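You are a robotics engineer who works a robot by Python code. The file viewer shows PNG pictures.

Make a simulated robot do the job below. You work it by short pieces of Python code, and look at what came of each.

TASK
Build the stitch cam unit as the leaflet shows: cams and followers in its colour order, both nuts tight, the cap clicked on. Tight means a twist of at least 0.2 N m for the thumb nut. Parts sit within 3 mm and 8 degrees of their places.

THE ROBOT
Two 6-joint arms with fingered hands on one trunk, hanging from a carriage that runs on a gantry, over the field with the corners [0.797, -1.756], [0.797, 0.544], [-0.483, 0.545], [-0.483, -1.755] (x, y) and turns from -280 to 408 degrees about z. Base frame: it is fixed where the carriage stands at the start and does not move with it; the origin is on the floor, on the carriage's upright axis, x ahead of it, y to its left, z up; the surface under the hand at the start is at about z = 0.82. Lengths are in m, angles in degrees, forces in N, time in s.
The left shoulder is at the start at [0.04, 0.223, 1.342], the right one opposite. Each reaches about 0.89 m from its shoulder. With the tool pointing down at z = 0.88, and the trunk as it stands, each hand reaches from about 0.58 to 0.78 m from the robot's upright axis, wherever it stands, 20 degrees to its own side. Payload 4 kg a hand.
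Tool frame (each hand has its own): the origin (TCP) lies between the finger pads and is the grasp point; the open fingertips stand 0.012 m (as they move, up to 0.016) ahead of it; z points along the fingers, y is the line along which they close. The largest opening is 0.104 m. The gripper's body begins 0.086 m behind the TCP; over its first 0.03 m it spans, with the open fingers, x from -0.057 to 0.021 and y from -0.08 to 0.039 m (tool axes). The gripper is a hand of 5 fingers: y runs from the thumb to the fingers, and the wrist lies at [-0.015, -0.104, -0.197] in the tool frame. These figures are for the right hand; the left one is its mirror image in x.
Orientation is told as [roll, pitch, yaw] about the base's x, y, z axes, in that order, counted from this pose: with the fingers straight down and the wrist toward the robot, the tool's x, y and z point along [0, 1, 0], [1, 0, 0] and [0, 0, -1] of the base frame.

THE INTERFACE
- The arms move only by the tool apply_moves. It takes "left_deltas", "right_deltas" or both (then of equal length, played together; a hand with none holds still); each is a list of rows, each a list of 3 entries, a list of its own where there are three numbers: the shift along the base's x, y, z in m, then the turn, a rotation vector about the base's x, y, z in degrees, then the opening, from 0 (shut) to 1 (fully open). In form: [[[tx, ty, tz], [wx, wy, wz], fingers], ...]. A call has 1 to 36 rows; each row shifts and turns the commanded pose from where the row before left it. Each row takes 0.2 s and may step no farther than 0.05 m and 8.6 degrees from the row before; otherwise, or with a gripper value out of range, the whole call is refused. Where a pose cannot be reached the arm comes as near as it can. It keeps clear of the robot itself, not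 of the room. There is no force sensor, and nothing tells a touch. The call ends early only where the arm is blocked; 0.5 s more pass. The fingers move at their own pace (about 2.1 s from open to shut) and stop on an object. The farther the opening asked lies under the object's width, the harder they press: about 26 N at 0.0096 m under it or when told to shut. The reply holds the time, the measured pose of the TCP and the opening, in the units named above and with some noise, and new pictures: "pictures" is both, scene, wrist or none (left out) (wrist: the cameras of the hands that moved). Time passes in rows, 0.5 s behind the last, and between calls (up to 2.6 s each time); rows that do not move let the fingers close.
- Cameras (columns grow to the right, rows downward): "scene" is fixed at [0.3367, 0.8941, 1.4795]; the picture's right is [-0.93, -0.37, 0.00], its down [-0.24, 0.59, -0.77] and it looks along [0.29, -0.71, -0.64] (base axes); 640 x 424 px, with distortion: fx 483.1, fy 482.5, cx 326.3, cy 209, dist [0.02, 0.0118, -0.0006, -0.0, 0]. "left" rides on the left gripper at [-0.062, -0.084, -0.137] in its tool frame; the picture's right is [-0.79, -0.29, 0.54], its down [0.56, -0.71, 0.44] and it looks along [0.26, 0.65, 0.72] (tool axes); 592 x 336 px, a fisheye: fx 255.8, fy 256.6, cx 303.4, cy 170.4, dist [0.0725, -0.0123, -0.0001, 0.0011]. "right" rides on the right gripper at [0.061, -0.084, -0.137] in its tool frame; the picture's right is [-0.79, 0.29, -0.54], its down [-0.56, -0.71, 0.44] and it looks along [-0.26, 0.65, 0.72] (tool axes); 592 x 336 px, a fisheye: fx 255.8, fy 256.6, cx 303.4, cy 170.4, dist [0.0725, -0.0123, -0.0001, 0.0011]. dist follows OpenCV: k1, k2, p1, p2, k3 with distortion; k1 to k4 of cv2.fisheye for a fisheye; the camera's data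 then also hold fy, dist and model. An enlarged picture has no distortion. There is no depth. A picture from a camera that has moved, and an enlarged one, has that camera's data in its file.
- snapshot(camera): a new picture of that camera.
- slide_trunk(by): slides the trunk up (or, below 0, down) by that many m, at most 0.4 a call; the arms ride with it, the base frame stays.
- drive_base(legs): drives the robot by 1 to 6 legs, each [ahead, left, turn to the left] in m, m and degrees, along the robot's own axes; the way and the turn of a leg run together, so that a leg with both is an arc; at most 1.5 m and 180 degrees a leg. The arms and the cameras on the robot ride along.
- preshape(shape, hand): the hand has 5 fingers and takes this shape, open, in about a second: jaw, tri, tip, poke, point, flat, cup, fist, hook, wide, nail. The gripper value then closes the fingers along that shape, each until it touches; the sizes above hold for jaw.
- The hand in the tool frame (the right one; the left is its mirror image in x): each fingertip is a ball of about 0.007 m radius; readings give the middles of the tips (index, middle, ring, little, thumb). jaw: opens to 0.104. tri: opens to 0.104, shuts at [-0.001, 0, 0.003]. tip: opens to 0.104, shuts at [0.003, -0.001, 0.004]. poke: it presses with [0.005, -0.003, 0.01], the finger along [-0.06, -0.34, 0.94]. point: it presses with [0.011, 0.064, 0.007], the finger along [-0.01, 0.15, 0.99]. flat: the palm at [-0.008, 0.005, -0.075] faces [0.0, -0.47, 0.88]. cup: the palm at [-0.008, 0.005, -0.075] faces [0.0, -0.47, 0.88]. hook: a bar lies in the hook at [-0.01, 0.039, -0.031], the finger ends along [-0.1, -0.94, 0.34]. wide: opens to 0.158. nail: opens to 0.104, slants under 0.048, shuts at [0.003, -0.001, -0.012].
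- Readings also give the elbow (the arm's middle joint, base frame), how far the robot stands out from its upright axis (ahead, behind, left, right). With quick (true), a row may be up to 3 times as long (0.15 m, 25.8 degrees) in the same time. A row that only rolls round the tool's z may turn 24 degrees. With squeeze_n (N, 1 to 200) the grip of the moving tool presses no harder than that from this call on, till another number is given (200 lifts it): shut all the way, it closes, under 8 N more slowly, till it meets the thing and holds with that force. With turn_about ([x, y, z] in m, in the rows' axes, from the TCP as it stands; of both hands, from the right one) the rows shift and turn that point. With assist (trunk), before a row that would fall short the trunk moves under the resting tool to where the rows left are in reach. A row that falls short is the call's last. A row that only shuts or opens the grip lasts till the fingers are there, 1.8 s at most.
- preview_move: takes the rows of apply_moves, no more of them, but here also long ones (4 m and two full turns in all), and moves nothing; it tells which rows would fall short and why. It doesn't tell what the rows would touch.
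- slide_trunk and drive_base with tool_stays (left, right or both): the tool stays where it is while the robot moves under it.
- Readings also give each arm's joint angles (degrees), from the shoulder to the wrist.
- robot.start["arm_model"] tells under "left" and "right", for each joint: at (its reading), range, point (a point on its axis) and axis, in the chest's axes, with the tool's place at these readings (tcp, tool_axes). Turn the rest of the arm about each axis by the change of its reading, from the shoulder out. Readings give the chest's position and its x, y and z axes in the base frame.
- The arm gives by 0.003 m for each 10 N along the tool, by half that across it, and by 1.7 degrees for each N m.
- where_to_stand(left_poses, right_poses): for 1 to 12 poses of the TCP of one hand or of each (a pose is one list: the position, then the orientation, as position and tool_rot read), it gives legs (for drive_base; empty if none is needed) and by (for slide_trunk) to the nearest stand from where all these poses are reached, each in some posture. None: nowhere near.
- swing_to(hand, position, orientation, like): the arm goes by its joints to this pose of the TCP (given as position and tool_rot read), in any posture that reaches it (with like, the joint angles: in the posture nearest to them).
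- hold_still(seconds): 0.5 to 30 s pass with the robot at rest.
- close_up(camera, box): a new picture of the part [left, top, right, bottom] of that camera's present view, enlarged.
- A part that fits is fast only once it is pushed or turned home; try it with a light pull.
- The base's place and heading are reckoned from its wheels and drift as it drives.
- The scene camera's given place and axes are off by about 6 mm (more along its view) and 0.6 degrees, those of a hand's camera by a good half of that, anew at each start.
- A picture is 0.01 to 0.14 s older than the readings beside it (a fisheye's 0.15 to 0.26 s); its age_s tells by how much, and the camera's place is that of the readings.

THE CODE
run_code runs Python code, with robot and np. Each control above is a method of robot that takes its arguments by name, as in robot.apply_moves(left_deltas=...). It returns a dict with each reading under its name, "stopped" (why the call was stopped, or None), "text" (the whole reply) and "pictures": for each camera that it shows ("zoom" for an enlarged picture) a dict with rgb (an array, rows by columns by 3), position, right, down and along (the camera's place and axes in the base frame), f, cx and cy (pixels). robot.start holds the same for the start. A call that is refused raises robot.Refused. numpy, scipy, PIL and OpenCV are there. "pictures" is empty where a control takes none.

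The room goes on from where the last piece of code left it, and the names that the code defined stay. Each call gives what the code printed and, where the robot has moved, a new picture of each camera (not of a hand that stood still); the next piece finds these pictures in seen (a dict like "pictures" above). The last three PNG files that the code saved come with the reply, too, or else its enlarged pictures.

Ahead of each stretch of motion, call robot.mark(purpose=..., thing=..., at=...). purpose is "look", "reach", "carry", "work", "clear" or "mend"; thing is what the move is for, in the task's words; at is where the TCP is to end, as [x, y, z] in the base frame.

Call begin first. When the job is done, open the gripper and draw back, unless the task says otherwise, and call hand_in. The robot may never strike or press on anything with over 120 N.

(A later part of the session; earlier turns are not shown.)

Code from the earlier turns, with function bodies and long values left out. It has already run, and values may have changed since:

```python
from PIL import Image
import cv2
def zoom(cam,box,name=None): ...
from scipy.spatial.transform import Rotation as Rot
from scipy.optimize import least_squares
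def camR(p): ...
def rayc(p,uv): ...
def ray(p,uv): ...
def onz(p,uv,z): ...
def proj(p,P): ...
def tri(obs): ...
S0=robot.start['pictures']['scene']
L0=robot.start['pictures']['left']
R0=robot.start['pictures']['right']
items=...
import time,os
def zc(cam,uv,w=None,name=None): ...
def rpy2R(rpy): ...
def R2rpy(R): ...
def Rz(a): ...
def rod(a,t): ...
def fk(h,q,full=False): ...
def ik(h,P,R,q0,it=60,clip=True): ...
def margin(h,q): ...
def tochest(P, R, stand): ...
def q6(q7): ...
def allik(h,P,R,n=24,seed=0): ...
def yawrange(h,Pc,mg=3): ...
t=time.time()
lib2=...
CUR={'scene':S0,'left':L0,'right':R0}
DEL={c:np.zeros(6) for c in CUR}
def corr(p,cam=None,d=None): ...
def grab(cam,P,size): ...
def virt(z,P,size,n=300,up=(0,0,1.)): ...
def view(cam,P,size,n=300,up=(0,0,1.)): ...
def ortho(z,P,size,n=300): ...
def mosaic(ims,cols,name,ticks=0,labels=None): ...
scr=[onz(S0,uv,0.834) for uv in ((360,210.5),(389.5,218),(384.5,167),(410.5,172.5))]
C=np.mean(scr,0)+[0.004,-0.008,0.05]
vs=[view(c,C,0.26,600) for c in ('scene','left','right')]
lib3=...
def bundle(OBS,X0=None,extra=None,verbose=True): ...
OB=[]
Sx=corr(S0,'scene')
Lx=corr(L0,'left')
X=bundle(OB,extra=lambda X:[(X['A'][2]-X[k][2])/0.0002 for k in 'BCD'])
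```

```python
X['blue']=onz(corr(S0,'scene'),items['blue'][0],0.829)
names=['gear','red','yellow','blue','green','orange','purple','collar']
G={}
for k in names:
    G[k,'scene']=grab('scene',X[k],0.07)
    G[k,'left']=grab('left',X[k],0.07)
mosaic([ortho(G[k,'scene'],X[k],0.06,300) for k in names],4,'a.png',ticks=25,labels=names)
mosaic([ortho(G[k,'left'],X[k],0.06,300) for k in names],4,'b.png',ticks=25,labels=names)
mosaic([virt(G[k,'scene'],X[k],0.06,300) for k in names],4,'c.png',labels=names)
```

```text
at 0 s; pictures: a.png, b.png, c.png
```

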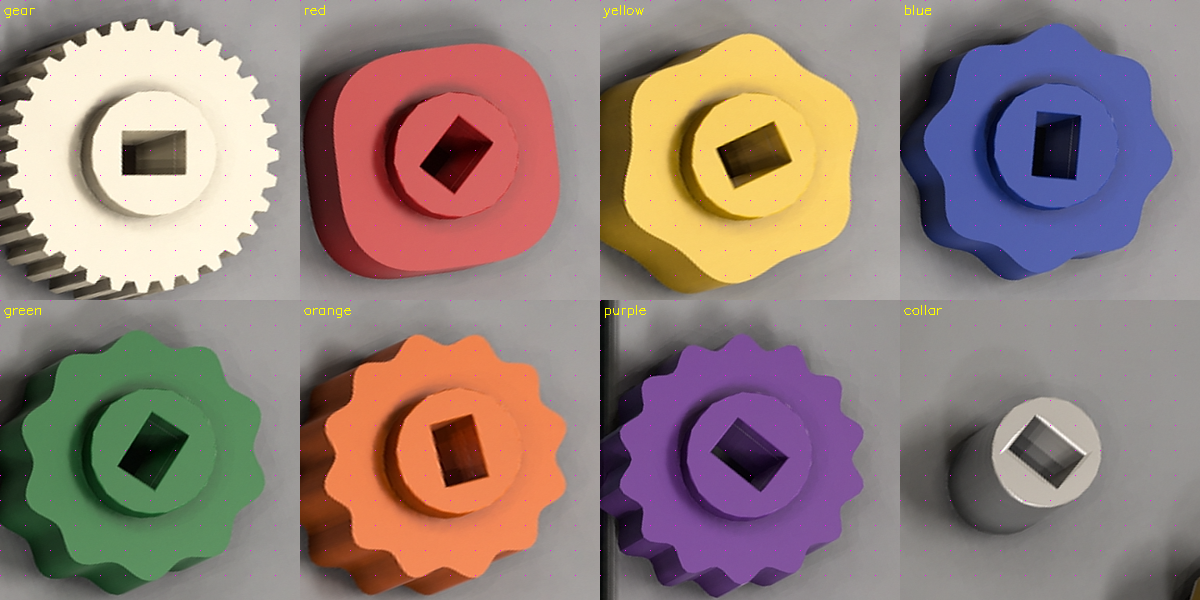

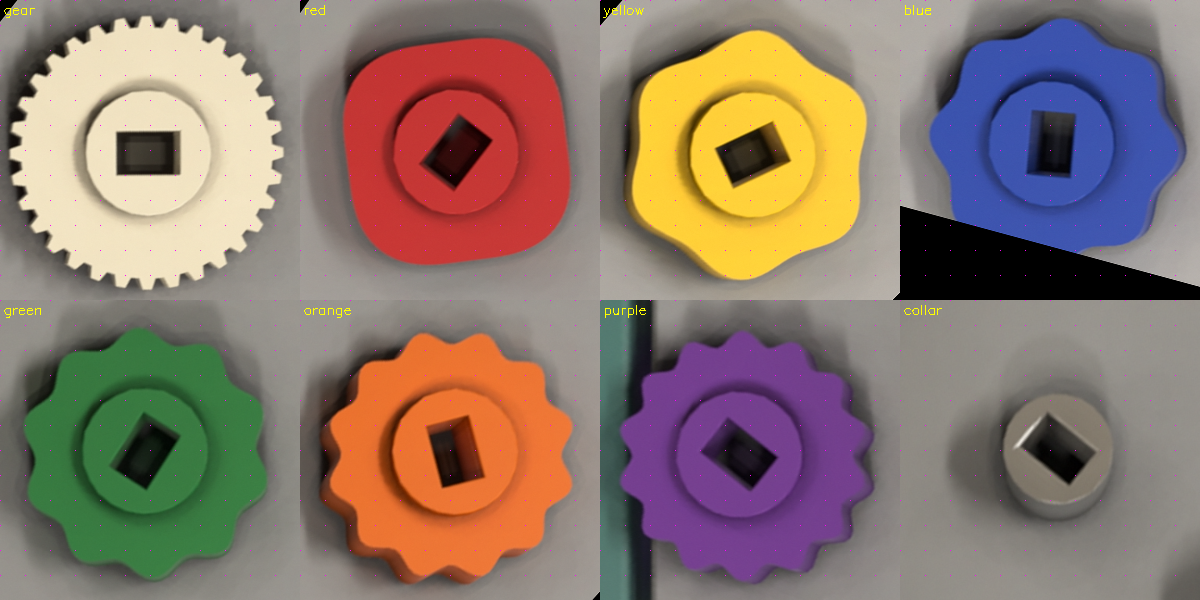

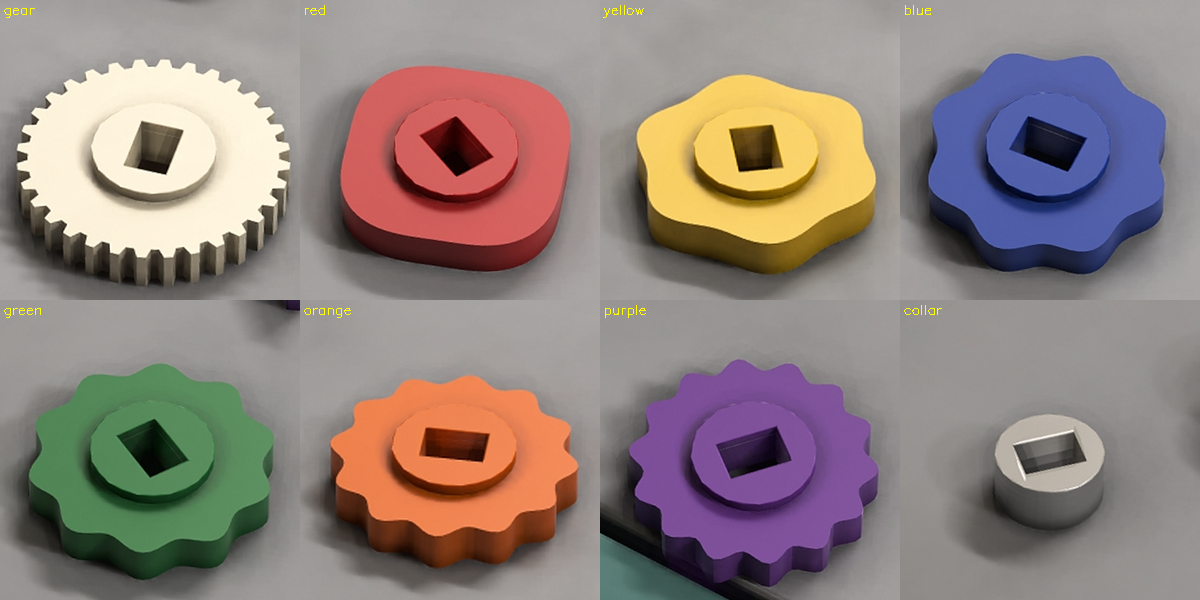

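```python
for k in ('fyellow','fred','fpurple','forange','fblue','fgreen'):
    X[k]=onz(corr(S0,'scene'),items[k][0],0.829)
names=['fred','fyellow','fblue','fgreen','forange','fpurple']
for k in names:
    for c in ('scene','left'): G[k,c]=grab(c,X[k],0.085)
mosaic([ortho(G[k,'scene'],X[k],0.07,350) for k in names],3,'a.png',ticks=25,labels=names)
mosaic([ortho(G[k,'left'],X[k],0.07,350) for k in names],3,'b.png',ticks=25,labels=names)
ims=[view('scene',X[k]-[0,0,0.01],0.04,300) for k in ('stud1','shaft','pin1','stud2')]+[view('right',X[k]-[0,0,0.01],0.04,300) for k in ('stud2','shaft','pin1')]+[view('left',X['shaft']-[0,0,0.01],0.04,300)]+[view('scene',X[k]-[0,0,0.005],0.04,300) for k in ('nut1','nut2','cap')]+[view('left',X['cap']-[0,0,0.005],0.04,300)]
mosaic(ims,4,'c.png')
```

```text
at 0 s; pictures: a.png, b.png, c.png
```

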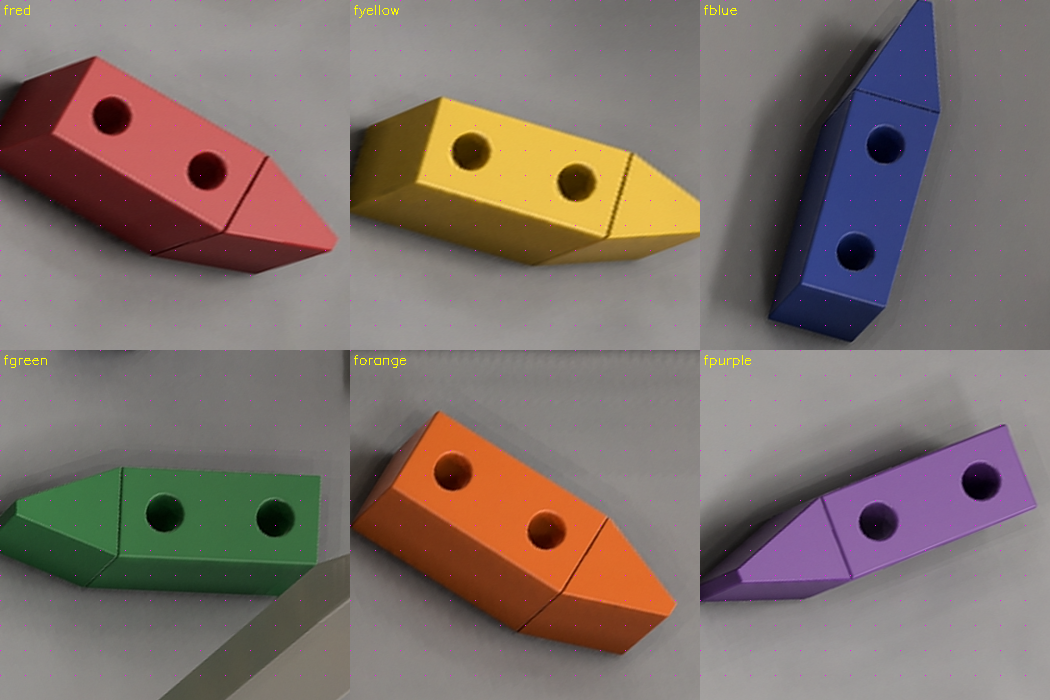

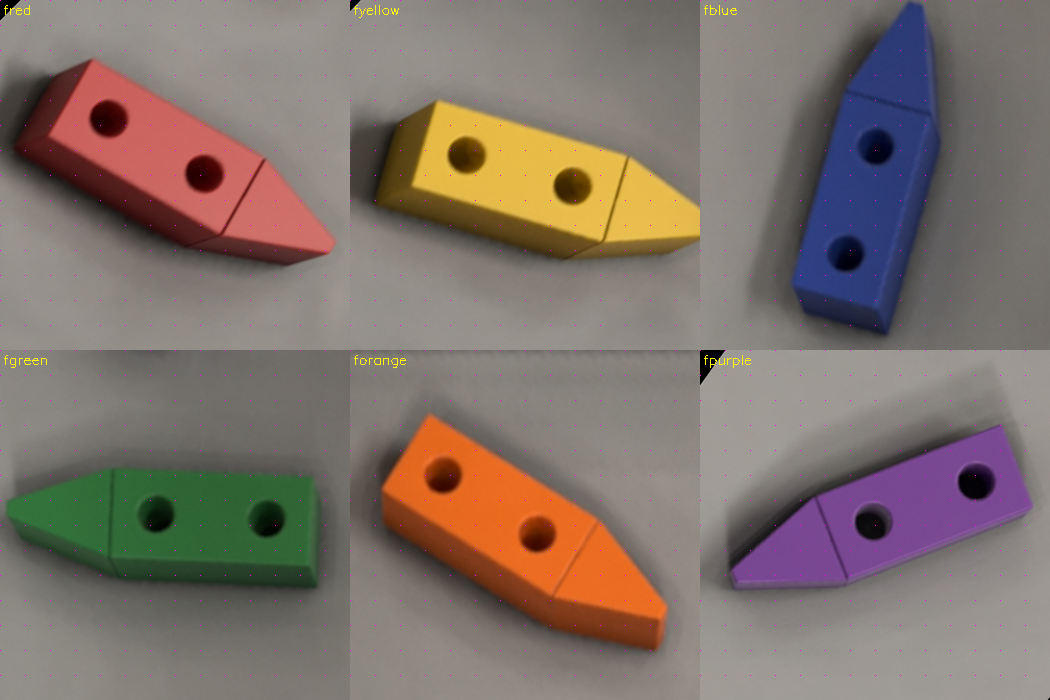

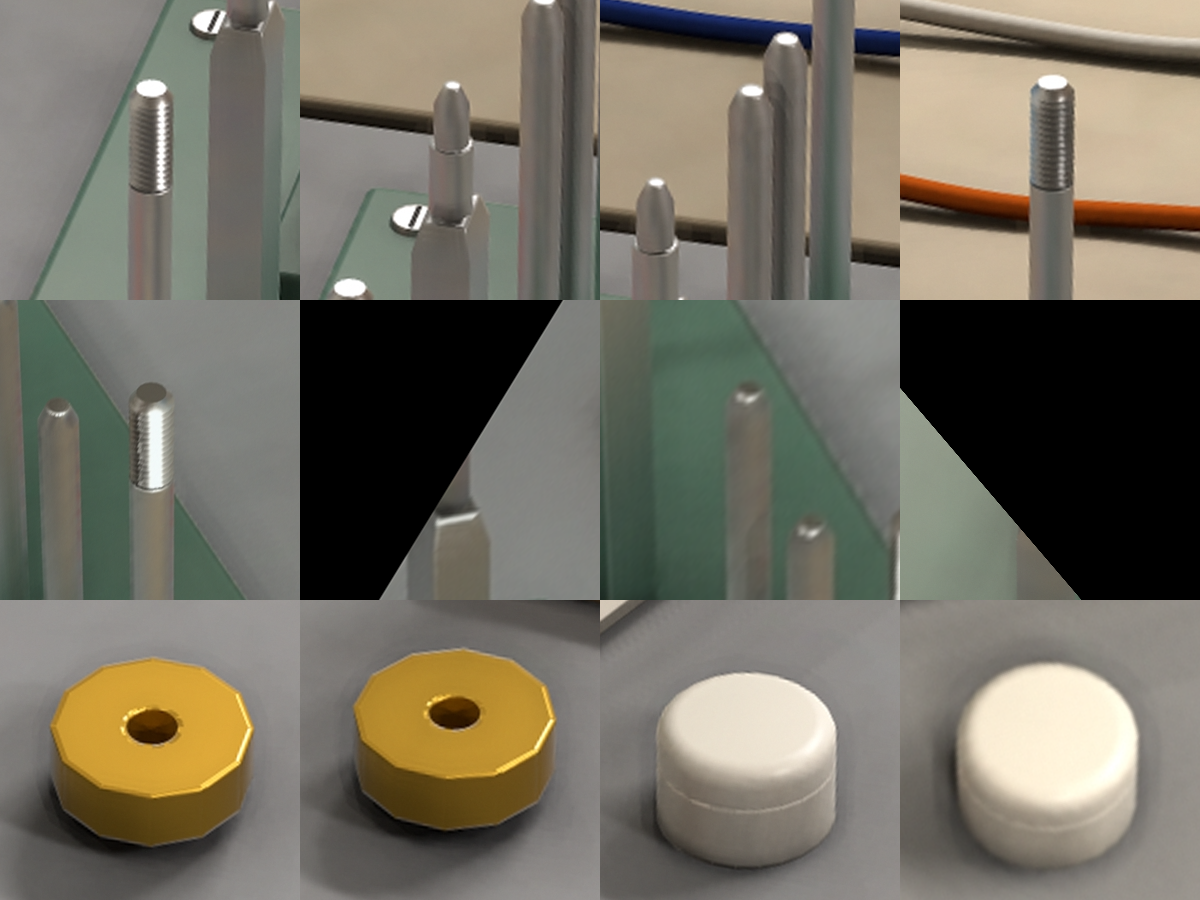

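```python
lib4=r'''
from scipy.ndimage import map_coordinates,gaussian_filter,gaussian_filter1d
mm=1e-3
def circ(c,r,n=32,a0=0,a1=2*np.pi):
    t=a0+(np.arange(n)+.5)/n*(a1-a0)
    return np.c_[c[0]+r*np.cos(t),c[1]+r*np.sin(t),np.full(n,c[2])],np.c_[-np.sin(t),np.cos(t),0*t]
def seg(a,b,n,tr=0.12):
    a=np.array(a,float);b=np.array(b,float);t=np.linspace(tr,1-tr,n)[:,None]
    return a+(b-a)*t,np.tile((b-a)/np.linalg.norm(b-a),(n,1))
def poly(pts,z,step=1.2*mm,tr=0.12):
    o=[seg([*pts[i],z],[*pts[(i+1)%len(pts)],z],max(2,int(np.linalg.norm(np.subtract(pts[i],pts[(i+1)%len(pts)]))/step)),tr) for i in range(len(pts))]
    return cat(o)
def cat(o): return np.vstack([a[0] for a in o]),np.vstack([a[1] for a in o])
def rect(a,b,z,step=0.8*mm): return poly([(a/2,b/2),(-a/2,b/2),(-a/2,-b/2),(a/2,-b/2)],z,step)
def silh(c,r,z0,z1,o,n=10):
    d=np.array([o[0]-c[0],o[1]-c[1]]);D=np.linalg.norm(d);d=d/D;s=np.array([-d[1],d[0]]);k=min(r/D,0.99)
    return cat([seg([*(c[:2]+r*(k*d+g*np.sqrt(1-k*k)*s)),z0],[*(c[:2]+r*(k*d+g*np.sqrt(1-k*k)*s)),z1],n,0.0) for g in (1,-1)])
def facing(e,o,th=0.15):
    P,T=e;N=np.c_[T[:,1],-T[:,0],0*T[:,0]];d=o-P;d[:,2]=0;d/=np.linalg.norm(d,axis=1,keepdims=True)
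    k=(N*d).sum(1)>th;return P[k],T[k]
def prep(p):
    if '_s' not in p: p['_s']=gaussian_filter(np.sqrt(p['rgb'].astype(np.float32)+8)*16,(0.8,0.8,0))
    return p['_s']
def search(p,P,T,w,thr=1.5):
    """edges near the projected points; w in m. Returns points, normals, ok, px per m"""
    S=prep(p);uv=proj(p,P);t=proj(p,P+1e-4*T)-uv;t/=np.linalg.norm(t,axis=1,keepdims=True)+1e-12;n=np.c_[-t[:,1],t[:,0]]
    sc=p['f']/np.abs((P-p['position'])@p['along']);W=max(2.5,w*np.median(sc));s=np.arange(-np.ceil(W)-2,np.ceil(W)+2.01,0.5)
    prof=0
    for a in (-1.5,0,1.5):
        q=uv[:,None,:]+n[:,None,:]*s[None,:,None]+a*t[:,None,:]
        prof=prof+cv2.remap(S,q[...,0].astype(np.float32),q[...,1].astype(np.float32),cv2.INTER_LINEAR,borderMode=cv2.BORDER_REPLICATE)/3
    g=np.linalg.norm(gaussian_filter1d(prof,1.5,axis=1,order=1,mode='nearest'),axis=2)*2
    pk=np.zeros_like(g,bool);pk[:,1:-1]=(g[:,1:-1]>=g[:,:-2])&(g[:,1:-1]>g[:,2:]);pk&=(np.abs(s)<=W)[None]
    score=np.where(pk,np.sqrt(g)*np.exp(-0.5*(s/W)**2)[None],0);i=np.clip(score.argmax(1),1,len(s)-2);k=np.arange(len(P))
    a,b,c=g[k,i-1],g[k,i],g[k,i+1];off=s[i]+0.5*np.clip(0.5*(a-c)/np.minimum(a-2*b+c,-1e-6),-1,1)
    H,Wd=S.shape[:2];ok=(score[k,i]>0)&(b>thr)&(uv[:,0]>W)&(uv[:,0]<Wd-W)&(uv[:,1]>W)&(uv[:,1]<H-W)
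    ui=np.clip(np.round(uv).astype(int),0,[Wd-1,H-1])
    if p.get('mask') is not None: ok&=p['mask'][ui[:,1],ui[:,0]]
    return uv+n*off[:,None],n,ok,sc,b
def efit(pics,fun,x0,ws=(2,1.2,0.7,0.4),prior=None,xs=None,fs=0.12,thr=1.5):
    """fun(x,pic,k)->(P,T) in the base frame (the same number of points for each x)"""
    x=np.array(x0,float)
    for w in ws:
        D=[];FZ=[]
        for k,p in enumerate(pics):
            P,T=fun(x,p,k,x);D.append(search(p,P,T,w*mm,thr))
        xr=x.copy()
        def f(y,raw=False):
            r=[]
            for k,p in enumerate(pics):
                e,n,ok,sc,b=D[k];P,T=fun(y,p,k,xr)
                d=(((proj(p,P)-e)*n).sum(1)/sc/mm)
                r.append(np.where(ok,d,np.nan) if raw else (d*np.sqrt(np.minimum(b,10)/10))[ok])
            if raw: return r
            if prior is not None: r.append(np.array(prior(y))*fs)
            return np.concatenate(r)
        s=least_squares(f,x,loss='cauchy',f_scale=max(fs,w*0.25),x_scale=1.0 if xs is None else xs,max_nfev=15,diff_step=None)
        x=s.x
    r=f(x,True);info=[(round(float(np.mean(np.abs(a)<0.2)),2),round(float(np.nanmedian(np.abs(a))),3)) for a in r]
    sd=np.sqrt(np.diag(np.linalg.pinv(s.jac.T@s.jac)))*0.1
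    return x,info,sd,r
def over(p,P,r=None,col=(0,255,0),im=None):
    im=p['rgb'].copy() if im is None else im
    for i,(u,v) in enumerate(proj(p,P)):
        c=col if r is None or abs(r[i])<0.2 else (255,0,255)
        if abs(u)<5000 and abs(v)<5000: cv2.circle(im,(int(round(u*16)),int(round(v*16))),12,c,-1,cv2.LINE_AA,4)
    return im
def poseR(x): return Rot.from_rotvec([np.radians(x[4]),np.radians(x[5]),0]).as_matrix()@Rz(x[3]) if len(x)>4 else Rz(x[3])
# pose x = [x,y,z (mm), yaw, tiltx, tilty (deg)]
def placed(model,x,p,xr=None):
    xr=x if xr is None else xr
    o=poseR(xr).T@(p['position']-xr[:3]*mm);P,T=model(o);R=poseR(x)
    return P@R.T+x[:3]*mm,T@R.T
def lobes(n,R,a,ph,z,N=120,a2=0):
    t=(np.arange(N)+.5)/N*2*np.pi;f=lambda t:(R-a*(1-np.cos(n*(t-ph)))/2+a2*(np.cos(2*n*(t-ph))-1))
    g=lambda t:np.c_[f(t)*np.cos(t),f(t)*np.sin(t),np.full(len(t),z)]
    P=g(t);T=g(t+1e-4)-P;return P,T/np.linalg.norm(T,axis=1,keepdims=True)
'''
exec(lib4)
NL=dict(red=4,yellow=6,blue=8,green=10,orange=12,purple=14)
yaw0=dict(gear=90,red=-38,yellow=114,blue=-3,green=-34,orange=15,purple=52,collar=51)
V={}
ims=[];SH={}
for k in NL:
    pics=[virt(G[k,c],X[k],0.066,440) for c in ('scene','left')];V[k]=pics
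    # x,y,z,yaw | hole a,b, hub r, hub h, R, amp, phase, a2
    def fun(x,p,i,xr):
        m=lambda o:cat([rect(12.8*mm,8.8*mm,0)])
        return placed(m,x[:4],p)
    x,info,sd,r=efit(pics,fun,np.r_[X[k]/mm,yaw0[k]],ws=(2,1.5,1,0.5))
    def fun(x,p,i,xr):
        P,T=rect(12.8*mm,8.8*mm,0);P=P*[x[4]/12.8,x[5]/8.8,1]
        m=lambda o:cat([(P,T),circ((0,0,0),x[6]*mm,40),lobes(NL[k],x[8]*mm,x[9]*mm,np.radians(x[10]),-x[7]*mm,140,x[11]*mm)])
        return placed(m,x[:4],p)
    x,info,sd,r=efit(pics,fun,np.r_[x,12.8,8.8,12.5,2,25.5,3,0,0],ws=(2,1.5,1,0.7,0.4))
    print(k,np.round(x,2),info);SH[k]=x
    ims+=[cv2.resize(over(p,fun(x,p,0,x)[0],rr),(300,300),interpolation=cv2.INTER_AREA) for p,rr in zip(pics,r)]
mosaic(ims,4,'a.png')
```

```text
red [495.18 397.92 829.51 -37.91  12.8    8.09  12.42   2.21  25.19   3.07  -0.12   0.02] [(0.61, 0.127), (0.85, 0.085)]
yellow [532.   220.07 829.99 115.02  12.7    8.77  12.44   2.59  25.08   2.97  -0.09  -0.  ] [(0.94, 0.051), (0.99, 0.042)]
blue [484.63 489.87 830.21  -4.8   12.96   8.79  12.31   2.59  25.03   2.93  -0.2    0.01] [(0.98, 0.043), (0.29, 0.204)]
green [589.03 391.01 830.56 -32.21  12.4    8.88  12.44   2.84  25.03   2.8   -0.32  -0.01] [(0.86, 0.069), (0.65, 0.146)]
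orange [640.44 195.6  830.49  14.38  12.81   8.74  12.44   2.55  25.02   2.83   0.28  -0.  ] [(0.96, 0.042), (0.99, 0.039)]
purple [574.27 510.24 830.04  51.27  12.25   8.74  12.48   2.19  25.05   2.76   0.16  -0.03] [(0.43, 0.217), (0.93, 0.062)]
at 0 s; pictures: a.png
```

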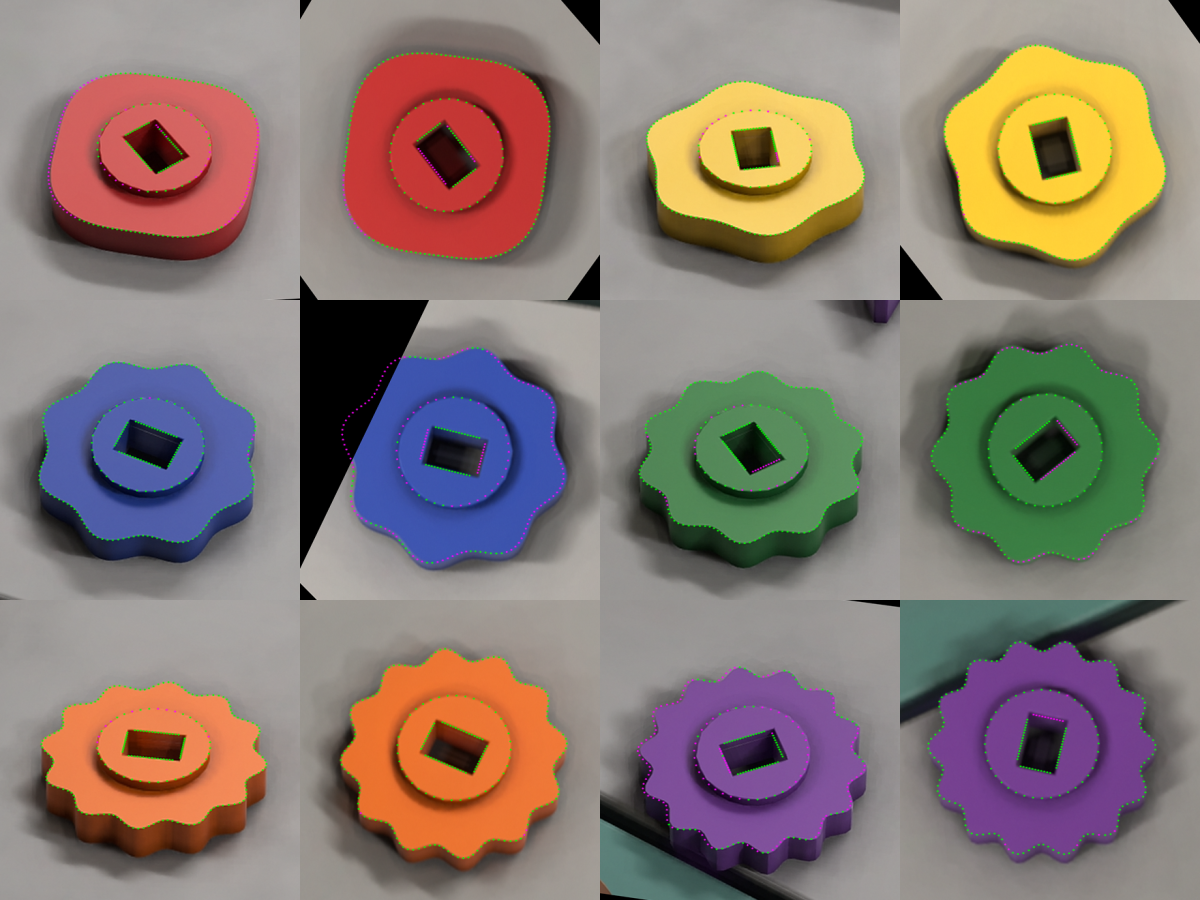

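```python
lib5=r'''
def m_cam(n,h=10.5,bottom=True):
    top=cat([rect(12.8*mm,8.8*mm,0,0.6*mm),circ((0,0,0),12.45*mm,40),lobes(n,25*mm,2.95*mm,0,-2.5*mm,140)])
    bot=lobes(n,25*mm,2.95*mm,0,-h*mm,100)
    return lambda o:cat([top,facing(bot,o,0.75)]) if bottom else top
def m_gear(Rt=27.0,Rr=25.0,wt=0.9,wr=1.4,ph=0,hh=2.5):
    E=[rect(12.8*mm,8.8*mm,0,0.6*mm),circ((0,0,0),12.45*mm,40)]
    for i in range(36):
        R=Rz(ph+10*i)
        for a,b in (((Rr,-wr),(Rt,-wt)),((Rt,-wt),(Rt,wt)),((Rt,wt),(Rr,wr))):
            E.append(seg(R@np.r_[a,-hh]*mm,R@np.r_[b,-hh]*mm,1,0.5))
    top=cat(E);return lambda o:top
def m_fol(w=8.9,l=19.9,tip=41.5,tw=1.5,r=3.8,h=10.,bottom=True):
    pts=np.array([(l,w),(-l,w),(-l,-w),(l,-w),(tip,-tw),(tip,tw)])*mm
    ns=[26,12,26,16,2,16]
    top=cat([circ((11*mm,0,0),r*mm,24),circ((-11*mm,0,0),r*mm,24)]+[seg([*pts[i],0],[*pts[(i+1)%6],0],ns[i],0.08 if ns[i]>2 else 0.35) for i in range(6)])
    bot=cat([seg([*pts[i],-h*mm],[*pts[(i+1)%6],-h*mm],ns[i]//2,0.08 if ns[i]>2 else 0.5) for i in range(6)])
    return lambda o:cat([top,facing(bot,o,0.3)]) if bottom else top
MOD={k:m_cam(n,bottom=False) for k,n in NL.items()};MOD['gear']=m_gear()
for k in NL: MOD['f'+k]=m_fol(bottom=False)
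def fit1(p,model,x0,ws=(2,1.3,0.8,0.4),free=(0,1,3)):
    x0=np.array(x0,float);free=list(free)
    def full(y): x=x0.copy();x[free]=y;return x
    pics=p if isinstance(p,list) else [p]
    y,info,sd,r=efit(pics,lambda y,p,i,yr:placed(model,full(y),p,full(yr)),x0[free],ws)
    return full(y),info,r,sd
'''
exec(lib5)
POSE={k:SH[k][:4].copy() for k in NL}
V['gear']=[virt(G['gear',c],X['gear'],0.066,440) for c in ('scene','left')]
ims=[]
for p in V['gear']:
    x,info,r,sd=fit1(p,lambda o:cat([rect(12.8*mm,8.8*mm,0,0.6*mm),circ((0,0,0),12.45*mm,40)]),np.r_[X['gear'][:2]/mm,830.3,90])
    fun=lambda y,p,i,yr:placed(m_gear(*y[3:8]),np.r_[y[:2],830.3,y[2]],p)
    y,info,sd,r=efit([p],fun,np.r_[x[[0,1,3]],27,25,.9,1.4,0],ws=(0.9,0.7,0.4))
    print(np.round(y,2),info);ims.append(over(p,fun(y,p,0,y)[0],r[0]))
POSE['gear']=np.r_[y[:2],830.3,y[2]]
fy=dict(fred=-120,fyellow=-106.5,fblue=-15.5,fgreen=87.5,forange=-122,fpurple=111.5)
fc=dict(fred=(159,144),fyellow=(173,167),fblue=(170,198),fgreen=(220,165),forange=(150,151),fpurple=(229,152))
for k in fy:
    c=X[k]+np.r_[175-fc[k][1],175-fc[k][0],0]*0.0002
    V[k]=[virt(G[k,cam],X[k],0.08,440) for cam in ('scene','left')]
    x=np.r_[c/mm,fy[k]];x[2]=830.3
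    x[:3]=onz(V[k][0],proj(V[k][0],c),0.8303)/mm
    for p in V[k]:
        x1,info,r,sd=fit1(p,MOD[k],x,ws=(2.5,2,1.3,0.8))
        fun=lambda y,p,i,yr:placed(m_fol(*y[3:8],bottom=False),np.r_[y[:2],830.3,y[2]],p)
        y,info,sd,r=efit([p],fun,np.r_[x1[[0,1,3]],8.9,19.9,41.5,1.5,3.8],ws=(0.9,0.7,0.4))
        print(k,np.round(y,2),info)
        if k in('fred','fblue'): ims.append(over(p,fun(y,p,0,y)[0],r[0]))
    POSE[k]=np.r_[y[:2],830.3,y[2]]
mosaic(ims,3,'a.png')
```

```text
[ 514.46  303.99   90.21   27.36   76.35  422.34 -433.1     6.5 ] [(0.59, 0.02)]
[514.87 303.73  90.22  27.51  15.98   4.86  -1.35  -0.16] [(0.57, 0.086)]
fred [ 651.47  -12.15 -119.89    8.94   19.62   40.42    1.35    3.74] [(1.0, 0.023)]
fred [ 651.18  -12.46 -119.74    8.98   19.77   40.6     1.38    3.65] [(0.99, 0.018)]
fyellow [ 708.32  -33.01 -106.25    8.93   19.73   40.51    1.47    3.72] [(1.0, 0.025)]
fyellow [ 707.83  -33.07 -106.2     8.97   19.87   40.63    1.47    3.64] [(1.0, 0.023)]
fblue [805.95 475.34 -15.42   8.69  20.3   40.99   1.55   3.66] [(0.96, 0.042)]
fblue [805.82 476.07 -15.41   9.03  20.17  40.77   1.41   3.42] [(0.95, 0.038)]
fgreen [743.77 462.71  87.54   8.96  19.65  40.67   1.66   3.71] [(0.97, 0.032)]
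fgreen [743.87 463.35  87.44   8.96  19.48  40.91   1.55   3.5 ] [(0.98, 0.051)]
forange [ 850.16  356.96 -122.1     9.02   19.79   40.63    1.56    3.71] [(1.0, 0.027)]
forange [ 849.75  357.76 -122.02    8.99   20.13   41.33    1.34    3.51] [(0.99, 0.033)]
fpurple [598.39 297.36 111.39   8.69  19.79  40.69   1.39   3.77] [(0.96, 0.037)]
fpurple [598.64 297.2  111.18   8.99  19.78  41.53   1.4    3.59] [(0.93, 0.033)]
at 0 s; pictures: a.png
```

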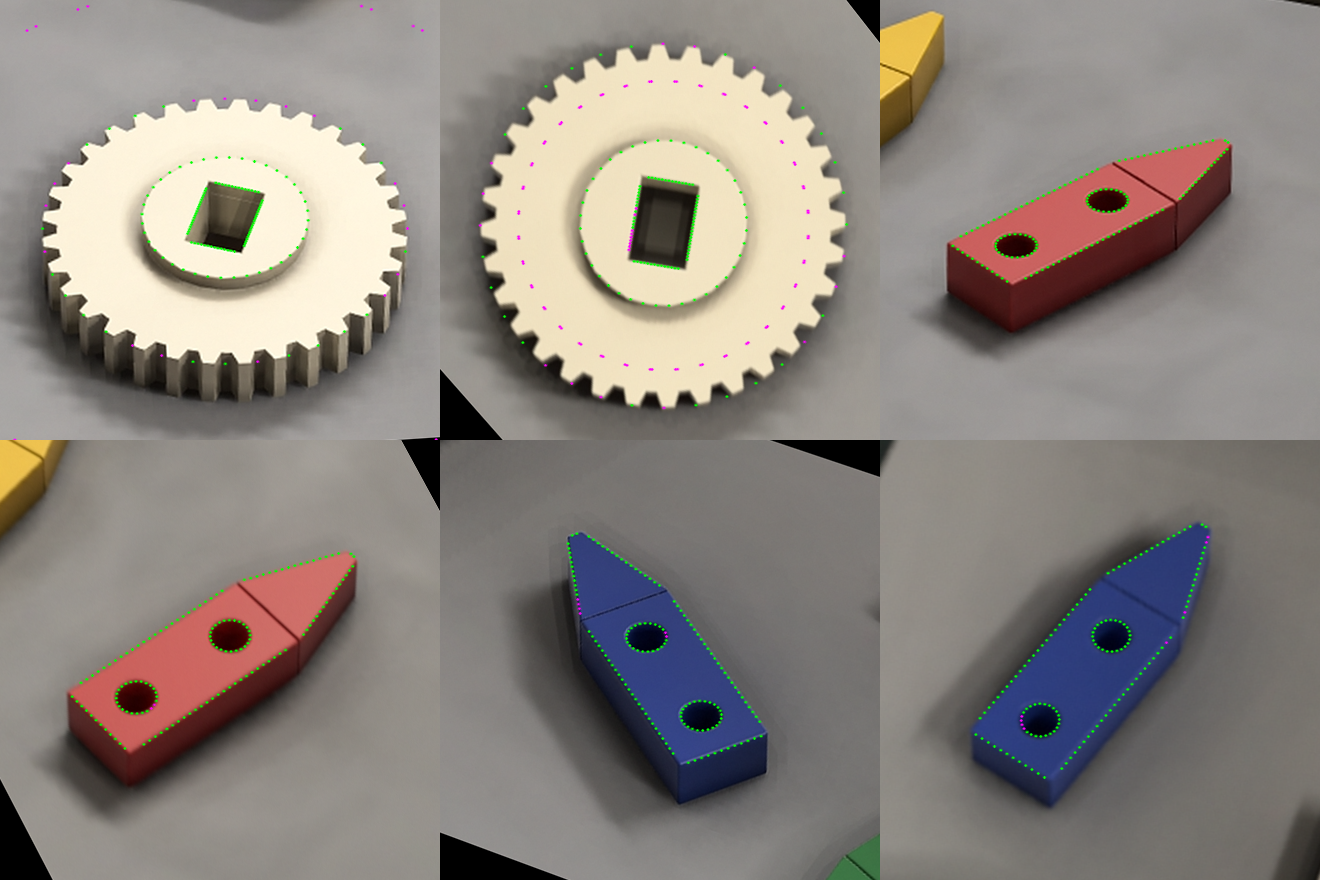

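```python
lib6=r'''
def m_gear(Rt=27.4,Rr=25.2,wt=0.85,wr=1.5,ph=0,hh=2.5,N=32):
    E=[rect(12.8*mm,8.8*mm,0,0.6*mm),circ((0,0,0),12.45*mm,40)]
    T0=cat([seg(np.r_[a,-hh]*mm,np.r_[b,-hh]*mm,1,0.5) for a,b in (((Rr,-wr),(Rt,-wt)),((Rt,-wt),(Rt,wt)),((Rt,wt),(Rr,wr)))])
    for i in range(N):
        R=Rz(ph+360/N*i);E.append((T0[0]@R.T,T0[1]@R.T))
    top=cat(E);return lambda o:top
'''
exec(lib6)
p=V['gear'][1];t=np.arange(720)*np.pi/360
uv=proj(p,np.c_[0.51487+0.0263*np.cos(t),0.30373+0.0263*np.sin(t),0*t+0.8278])
I=map_coordinates(p['rgb'].mean(2),uv.T[::-1],order=1);F=np.fft.rfft(I);n=20+np.argmax(np.abs(F[20:60]));print(n,-np.degrees(np.angle(F[n]))/n)
for k in NL: MOD['f'+k]=m_fol(8.95,19.8,40.7,1.45,3.68,bottom=False)
MOD['gear']=m_gear(N=n)
for p in V['gear']:
    print(fit1(p,MOD['gear'],POSE['gear'],ws=(0.8,0.6,0.4))[:2])
Sx=corr(S0,'scene');Lx=corr(L0,'left')
X['bridge']=onz(Sx,(222,245),0.826);X['stand']=onz(Sx,(287.5,197),0.83)
print(X['bridge'],X['stand'],'pole foot',onz(Sx,(243,393),0.86),tri([(Sx,(221,283)),(Lx,(232,331))]))
for c in ('scene','left'): G['bridge',c]=grab(c,X['bridge'],0.24)
a=[ortho(G['bridge',c],X['bridge'],0.22,880)[330:550] for c in ('scene','left')]
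mosaic(a,1,'a.png',ticks=20)
vs2=[view(c,X['stand']+[0,0,0.04],0.14,400) for c in ('scene','left','right')]
mosaic(vs2,3,'b.png')
```

```text
32 0.25100007337640606
(array([514.4724, 304.0058, 830.3   ,  90.208 ]), [(0.99, 0.039)])
(array([514.8867, 303.7394, 830.3   ,  90.4466]), [(0.77, 0.084)])
[0.7886 0.3306 0.826 ] [0.7324 0.1461 0.83  ] pole foot [0.5797 0.609  0.86  ] (array([0.5705, 0.6218, 1.1045]), [np.float64(0.0018725204718781038), np.float64(0.0018725204718781949)])
at 0 s; pictures: a.png, b.png
```

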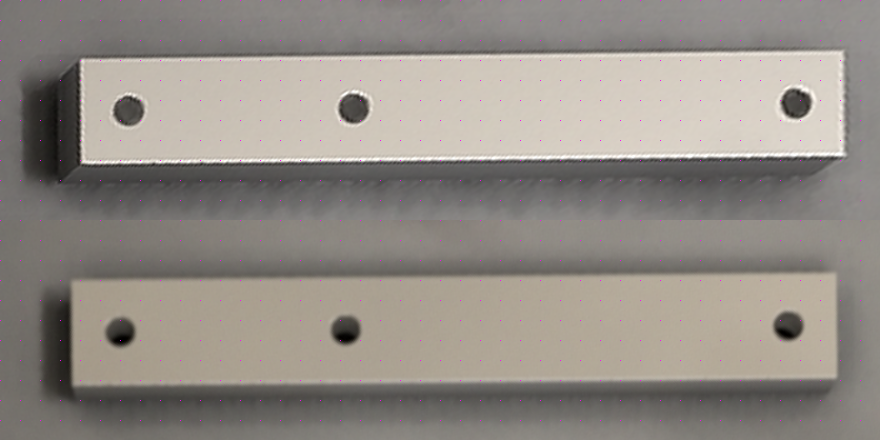

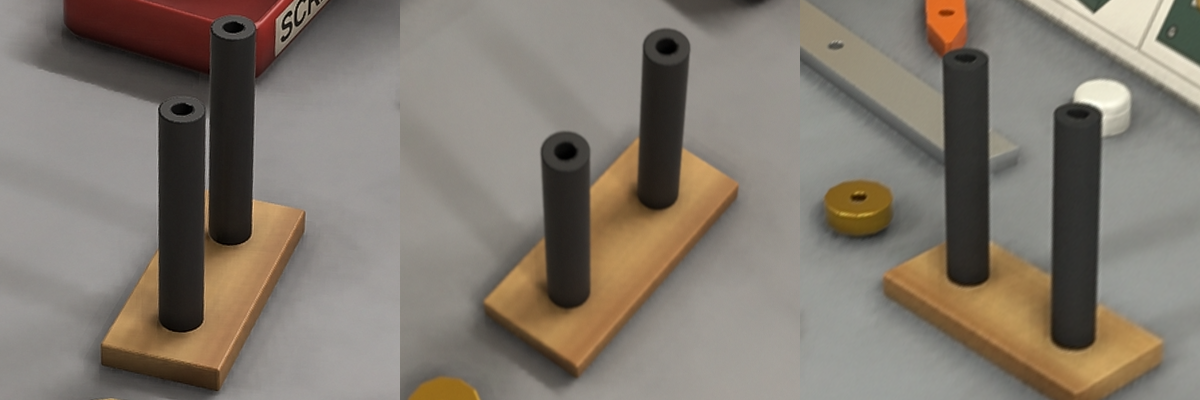

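```python
OB2=[]
def addobs(p,name,P,s=0.00015): OB2.append((p,name,proj(p,np.array(P)),s))
for k in list(NL)+['gear']+['f'+c for c in NL]:
    ps=list(V[k])
    if k in('orange','fred','fyellow','forange'): ps.append(view('right',POSE[k][:3]*mm,0.08,440))
    for p in ps:
        p=corr(p);x0=POSE[k].copy();x0[:3]=onz(ps[0],proj(ps[0],x0[:3]*mm),0.8303)/mm
        x,info,r,sd=fit1(p,MOD[k],x0,ws=(1.5,1,0.7,0.4))
        if info[0][0]>0.65: addobs(p,k,x[:3]*mm)
        else: print('skip',k,p['cam'],info)
# spacer tops
for n,uvs in dict(sp1=((182,109),(166,151),(166,58)),sp2=((233,27),(266,47),(277,113))).items():
    P=tri(list(zip(vs2,uvs)))[0]
    for c in ('scene','left','right'):
        p=view(c,P,0.03,240)
        x,info,r,sd=fit1(p,lambda o:cat([circ((0,0,0),3.6*mm,24),circ((0,0,0),7.9*mm,32)]),np.r_[P/mm,0],ws=(1.2,0.8,0.4),free=(0,1));print(n,c,np.round(x,1),info)
        addobs(p,n,x[:3]*mm,0.0002)
ims=[];lab=[];PV={}
for n,cs in dict(A='slr',B='sl',C='slr',D='s',stud1='sl',shaft='sl',pin1='sr',pin2='sr',stud2='sr').items():
    for c in cs:
        cam=dict(s='scene',l='left',r='right')[c]
        PV[n,c]=virt(grab(cam,X[n],0.03),X[n],0.016,160);ims.append(PV[n,c]);lab.append(n+' '+c)
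mosaic(ims,7,'a.png',ticks=20,labels=lab)
```

```text
skip fblue scene [(0.63, 0.141)]
<string>:59: RuntimeWarning: All-NaN slice encountered
skip forange right [(0.0, nan)]
sp1 scene [730.2 163.2 919.1   0. ] [(0.91, 0.077)]
sp1 left [730.2 163.4 919.1   0. ] [(0.88, 0.048)]
sp1 right [730.1 163.1 919.1   0. ] [(0.0, nan)]
sp2 scene [738.1 110.  919.3   0. ] [(0.93, 0.056)]
sp2 left [738.  110.  919.3   0. ] [(0.84, 0.067)]
sp2 right [737.9 109.4 919.3   0. ] [(0.21, 0.03)]
at 0 s; pictures: a.png
```

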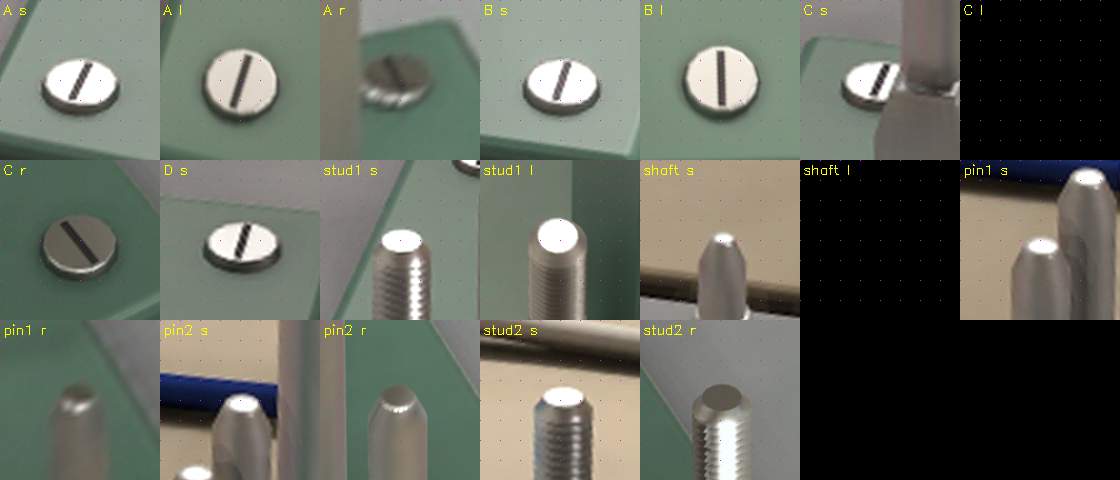

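```python
OB2=[o for o in OB2 if not(o[1] in('sp1','sp2') and o[0]['cam']=='right')]
OB2+=[(vs2[2],'sp1',(166,58),0.0004),(vs2[2],'sp2',(277,113),0.0004),(vs[1],'shaft',(285,229),0.0005),(vs[1],'C',(239,151),0.0005)]
ann={('A','s'):(80,81),('A','l'):(81,82),('A','r'):(76,75),('B','s'):(82,81),('B','l'):(81,78),('C','s'):(82,80),('C','r'):(80,84),('D','s'):(83,81),('stud1','s'):(81,81),('stud1','l'):(77,75),('shaft','s'):(83,79),('pin1','s'):(82,86),('pin1','r'):(79,73),('pin2','s'):(81,83),('pin2','r'):(78,76),('stud2','s'):(84,77),('stud2','r'):(81,78)}
for (n,c),uv in ann.items(): OB2.append((PV[n,c],n,uv,0.00015))
cams_=list(NL)+['gear'];fols_=['f'+c for c in NL]
def extra(X):
    e=[(X['A'][2]-X[k][2])/0.0001 for k in 'BCD']+[(X['gear'][2]-X[k][2])/0.0001 for k in NL]+[(X['fred'][2]-X[k][2])/0.0001 for k in fols_[1:]]
    e+=[(X['stud1'][2]-X['stud2'][2])/0.0001,(X['sp1'][2]-X['sp2'][2])/0.0001,(X['gear'][2]-X['fred'][2])/0.0005]
    a=X['stud2']-X['stud1'];a=a[:2]/np.linalg.norm(a[:2])
    e+=[(a[0]*(X[k]-X['stud1'])[1]-a[1]*(X[k]-X['stud1'])[0])/0.0001 for k in ('shaft','pin1','pin2')]
    return e
X0={k:v for k,v in X.items()};X0.update({k:v[:3]*mm for k,v in POSE.items()})
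X2=bundle(OB2,X0,extra)
for k,v in X2.items(): print(k,np.round(v*1e3,2))
X.update(X2)
for k in POSE: POSE[k][:3]=X2[k]/mm
```

```text
scene [-4.8 -1.9 -8.4] [ 0.43  0.31 -0.13] sd [4.  3.6 5.7] [0.05 0.16 0.13]
left [ 2.3  1.7 -2.3] [-0.26  0.21  0.12] sd [3.2 2.6 3.6] [0.13 0.12 0.15]
right [ 0.2 -1.   0.5] [ 0.17 -0.04 -0.04] sd [3.  3.1 4.1] [0.15 0.13 0.15]
rms mm 0.10387257734077897 worst [('left', 'C', np.float64(0.49)), ('right', 'sp1', np.float64(0.31)), ('right', 'sp2', np.float64(0.24)), ('right', 'pin1', np.float64(0.14))]
A [567.19 132.01 835.76]
B [497.11 132.12 835.76]
C [566.68 -68.45 835.74]
D [496.68 -68.09 835.76]
blue [482.97 488.3  831.55]
fblue [801.97 474.9  831.49]
fgreen [740.61 462.23 831.5 ]
forange [846.17 357.06 831.48]
fpurple [596.38 296.3  831.49]
fred [649.42 -12.92 831.49]
fyellow [706.03 -33.34 831.49]
gear [512.81 302.62 831.56]
green [586.85 389.91 831.56]
orange [638.23 194.88 831.57]
pin1 [531.81   3.28 922.98]
pin2 [531.78 -18.98 917.86]
purple [571.76 508.71 831.56]
red [493.07 396.64 831.55]
shaft [531.97  58.84 942.52]
sp1 [728.16 163.1  919.89]
sp2 [736.17 109.77 919.91]
stud1 [532.15 115.07 946.81]
stud2 [531.63 -50.93 946.83]
yellow [530.08 219.18 831.58]
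at 0 s; pictures: none, as the robot has not moved
```

```python
def tcp(r,h='left'): return np.array(r[h+'_position']),rpy2R(r[h+'_tool_rot'])
def tipsW(r,h='left'):
    P,R=tcp(r,h);return np.array(r[h+'_fingertips'])@R.T+P
def ball(p,C,rad,im):
    d=C-p['position'];d/=np.linalg.norm(d);a=np.cross(d,[0,0,1.]);a/=np.linalg.norm(a);b=np.cross(d,a)
    t=np.linspace(0,2*np.pi,24,endpoint=False)[:,None]
    return over(p,C+rad*(np.cos(t)*a+np.sin(t)*b),im=im)
T=tipsW(robot.start)
ims=[]
for cam in ('scene','left'):
    for C in (T[0],T[4]):
        p=view(cam,C,0.07,400);im=p['rgb'].copy()
        for c in T: im=ball(p,c,0.007,im)
        ims.append(im)
mosaic(ims,2,'a.png')
Image.fromarray(view('scene',T.mean(0)+[0,0,0.05],0.25,700)['rgb']).save('b.png')
```

```text
at 0 s; pictures: a.png, b.png
```

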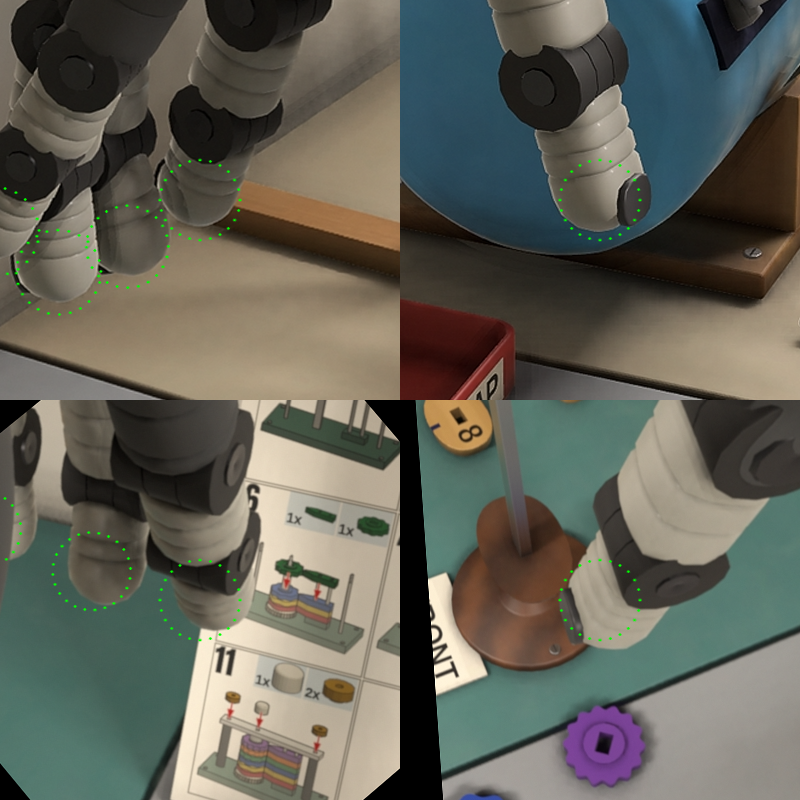

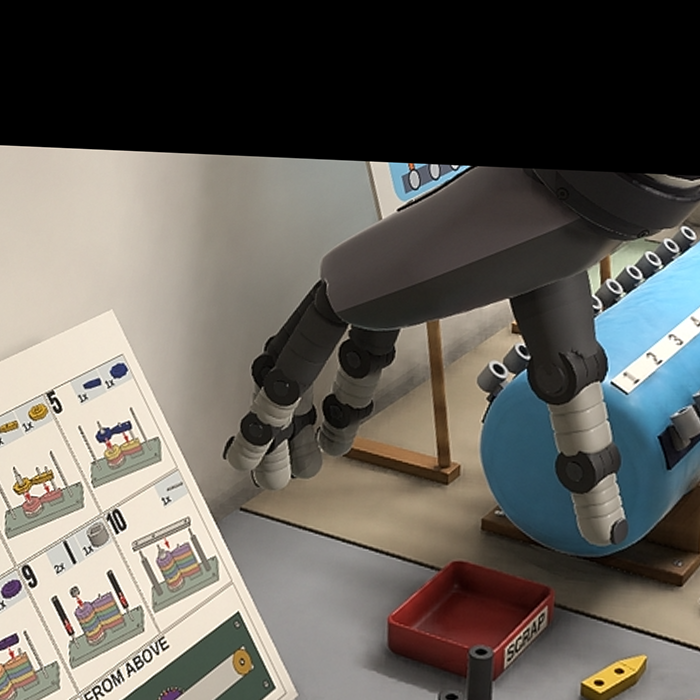

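```python
pv={(cam,i):view(cam,T[i],0.07,400) for cam in ('scene','left') for i in (0,4)}
P0,R0_=tcp(robot.start)
TN=np.array([[-0.011,0.058,0.003],[0.01,0.059,0.004],[0.031,0.059,0],[0.055,0.055,-0.018],[0,-0.0595,0.002]])@R0_.T+P0
KN={'t0':TN[0],'t1':TN[1],'t2':TN[2],'t4':TN[4]}
OB3=OB2+[(pv['scene',0],'t0',(200,188),0.0005),(pv['scene',0],'t1',(132,238),0.0005),(pv['scene',0],'t2',(59,263),0.0005),(pv['scene',4],'t4',(195,190),0.0007),
 (pv['left',0],'t0',(214,193),0.0005),(pv['left',0],'t1',(106,168),0.0005),(pv['left',4],'t4',(214,207),0.0007)]
def extra3(X): return extra(X)+[v for k in KN for v in (X[k]-KN[k])/0.0005]
X2=bundle(OB3,{**X,**KN},extra3)
for k in ('gear','A','D','shaft','stud1','pin1','t0','t4'): print(k,np.round(X2[k]*1e3,2),np.round((X2[k]-{**X,**KN}[k])*1e3,2))
X.update(X2)
for k in POSE: POSE[k][:3]=X2[k]/mm
```

```text
scene [ -3.6   0.4 -12.2] [ 0.42  0.26 -0.17] sd [1.8 0.8 2.4] [0.05 0.14 0.11]
left [ 1.3  4.  -3. ] [-0.28  0.18  0.08] sd [0.6 0.6 0.9] [0.11 0.1  0.13]
right [-0.2  0.1 -0.3] [ 0.18 -0.05 -0.09] sd [2.4 2.5 2. ] [0.14 0.12 0.13]
rms mm 0.11717435652140841 worst [('left', 'C', np.float64(0.51)), ('right', 'sp1', np.float64(0.31)), ('scene', 't4', np.float64(0.28)), ('scene', 't1', np.float64(0.28))]
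gear [511.17 304.48 830.  ] [-1.65  1.86 -1.56]
A [565.88 133.4  834.23] [-1.31  1.39 -1.53]
D [495.34 -67.37 834.23] [-1.35  0.71 -1.53]
shaft [530.62  60.01 941.36] [-1.36  1.16 -1.16]
stud1 [530.74 116.4  945.67] [-1.41  1.32 -1.15]
pin1 [530.51   4.27 921.75] [-1.3   0.99 -1.23]
t0 [ 649.84  413.89 1210.31] [ 0.04 -0.01  0.11]
t4 [ 532.45  424.86 1211.15] [ 0.15 -0.04 -0.05]
at 0 s; pictures: 105_zoom.png, 106_zoom.png, 107_zoom.png
```

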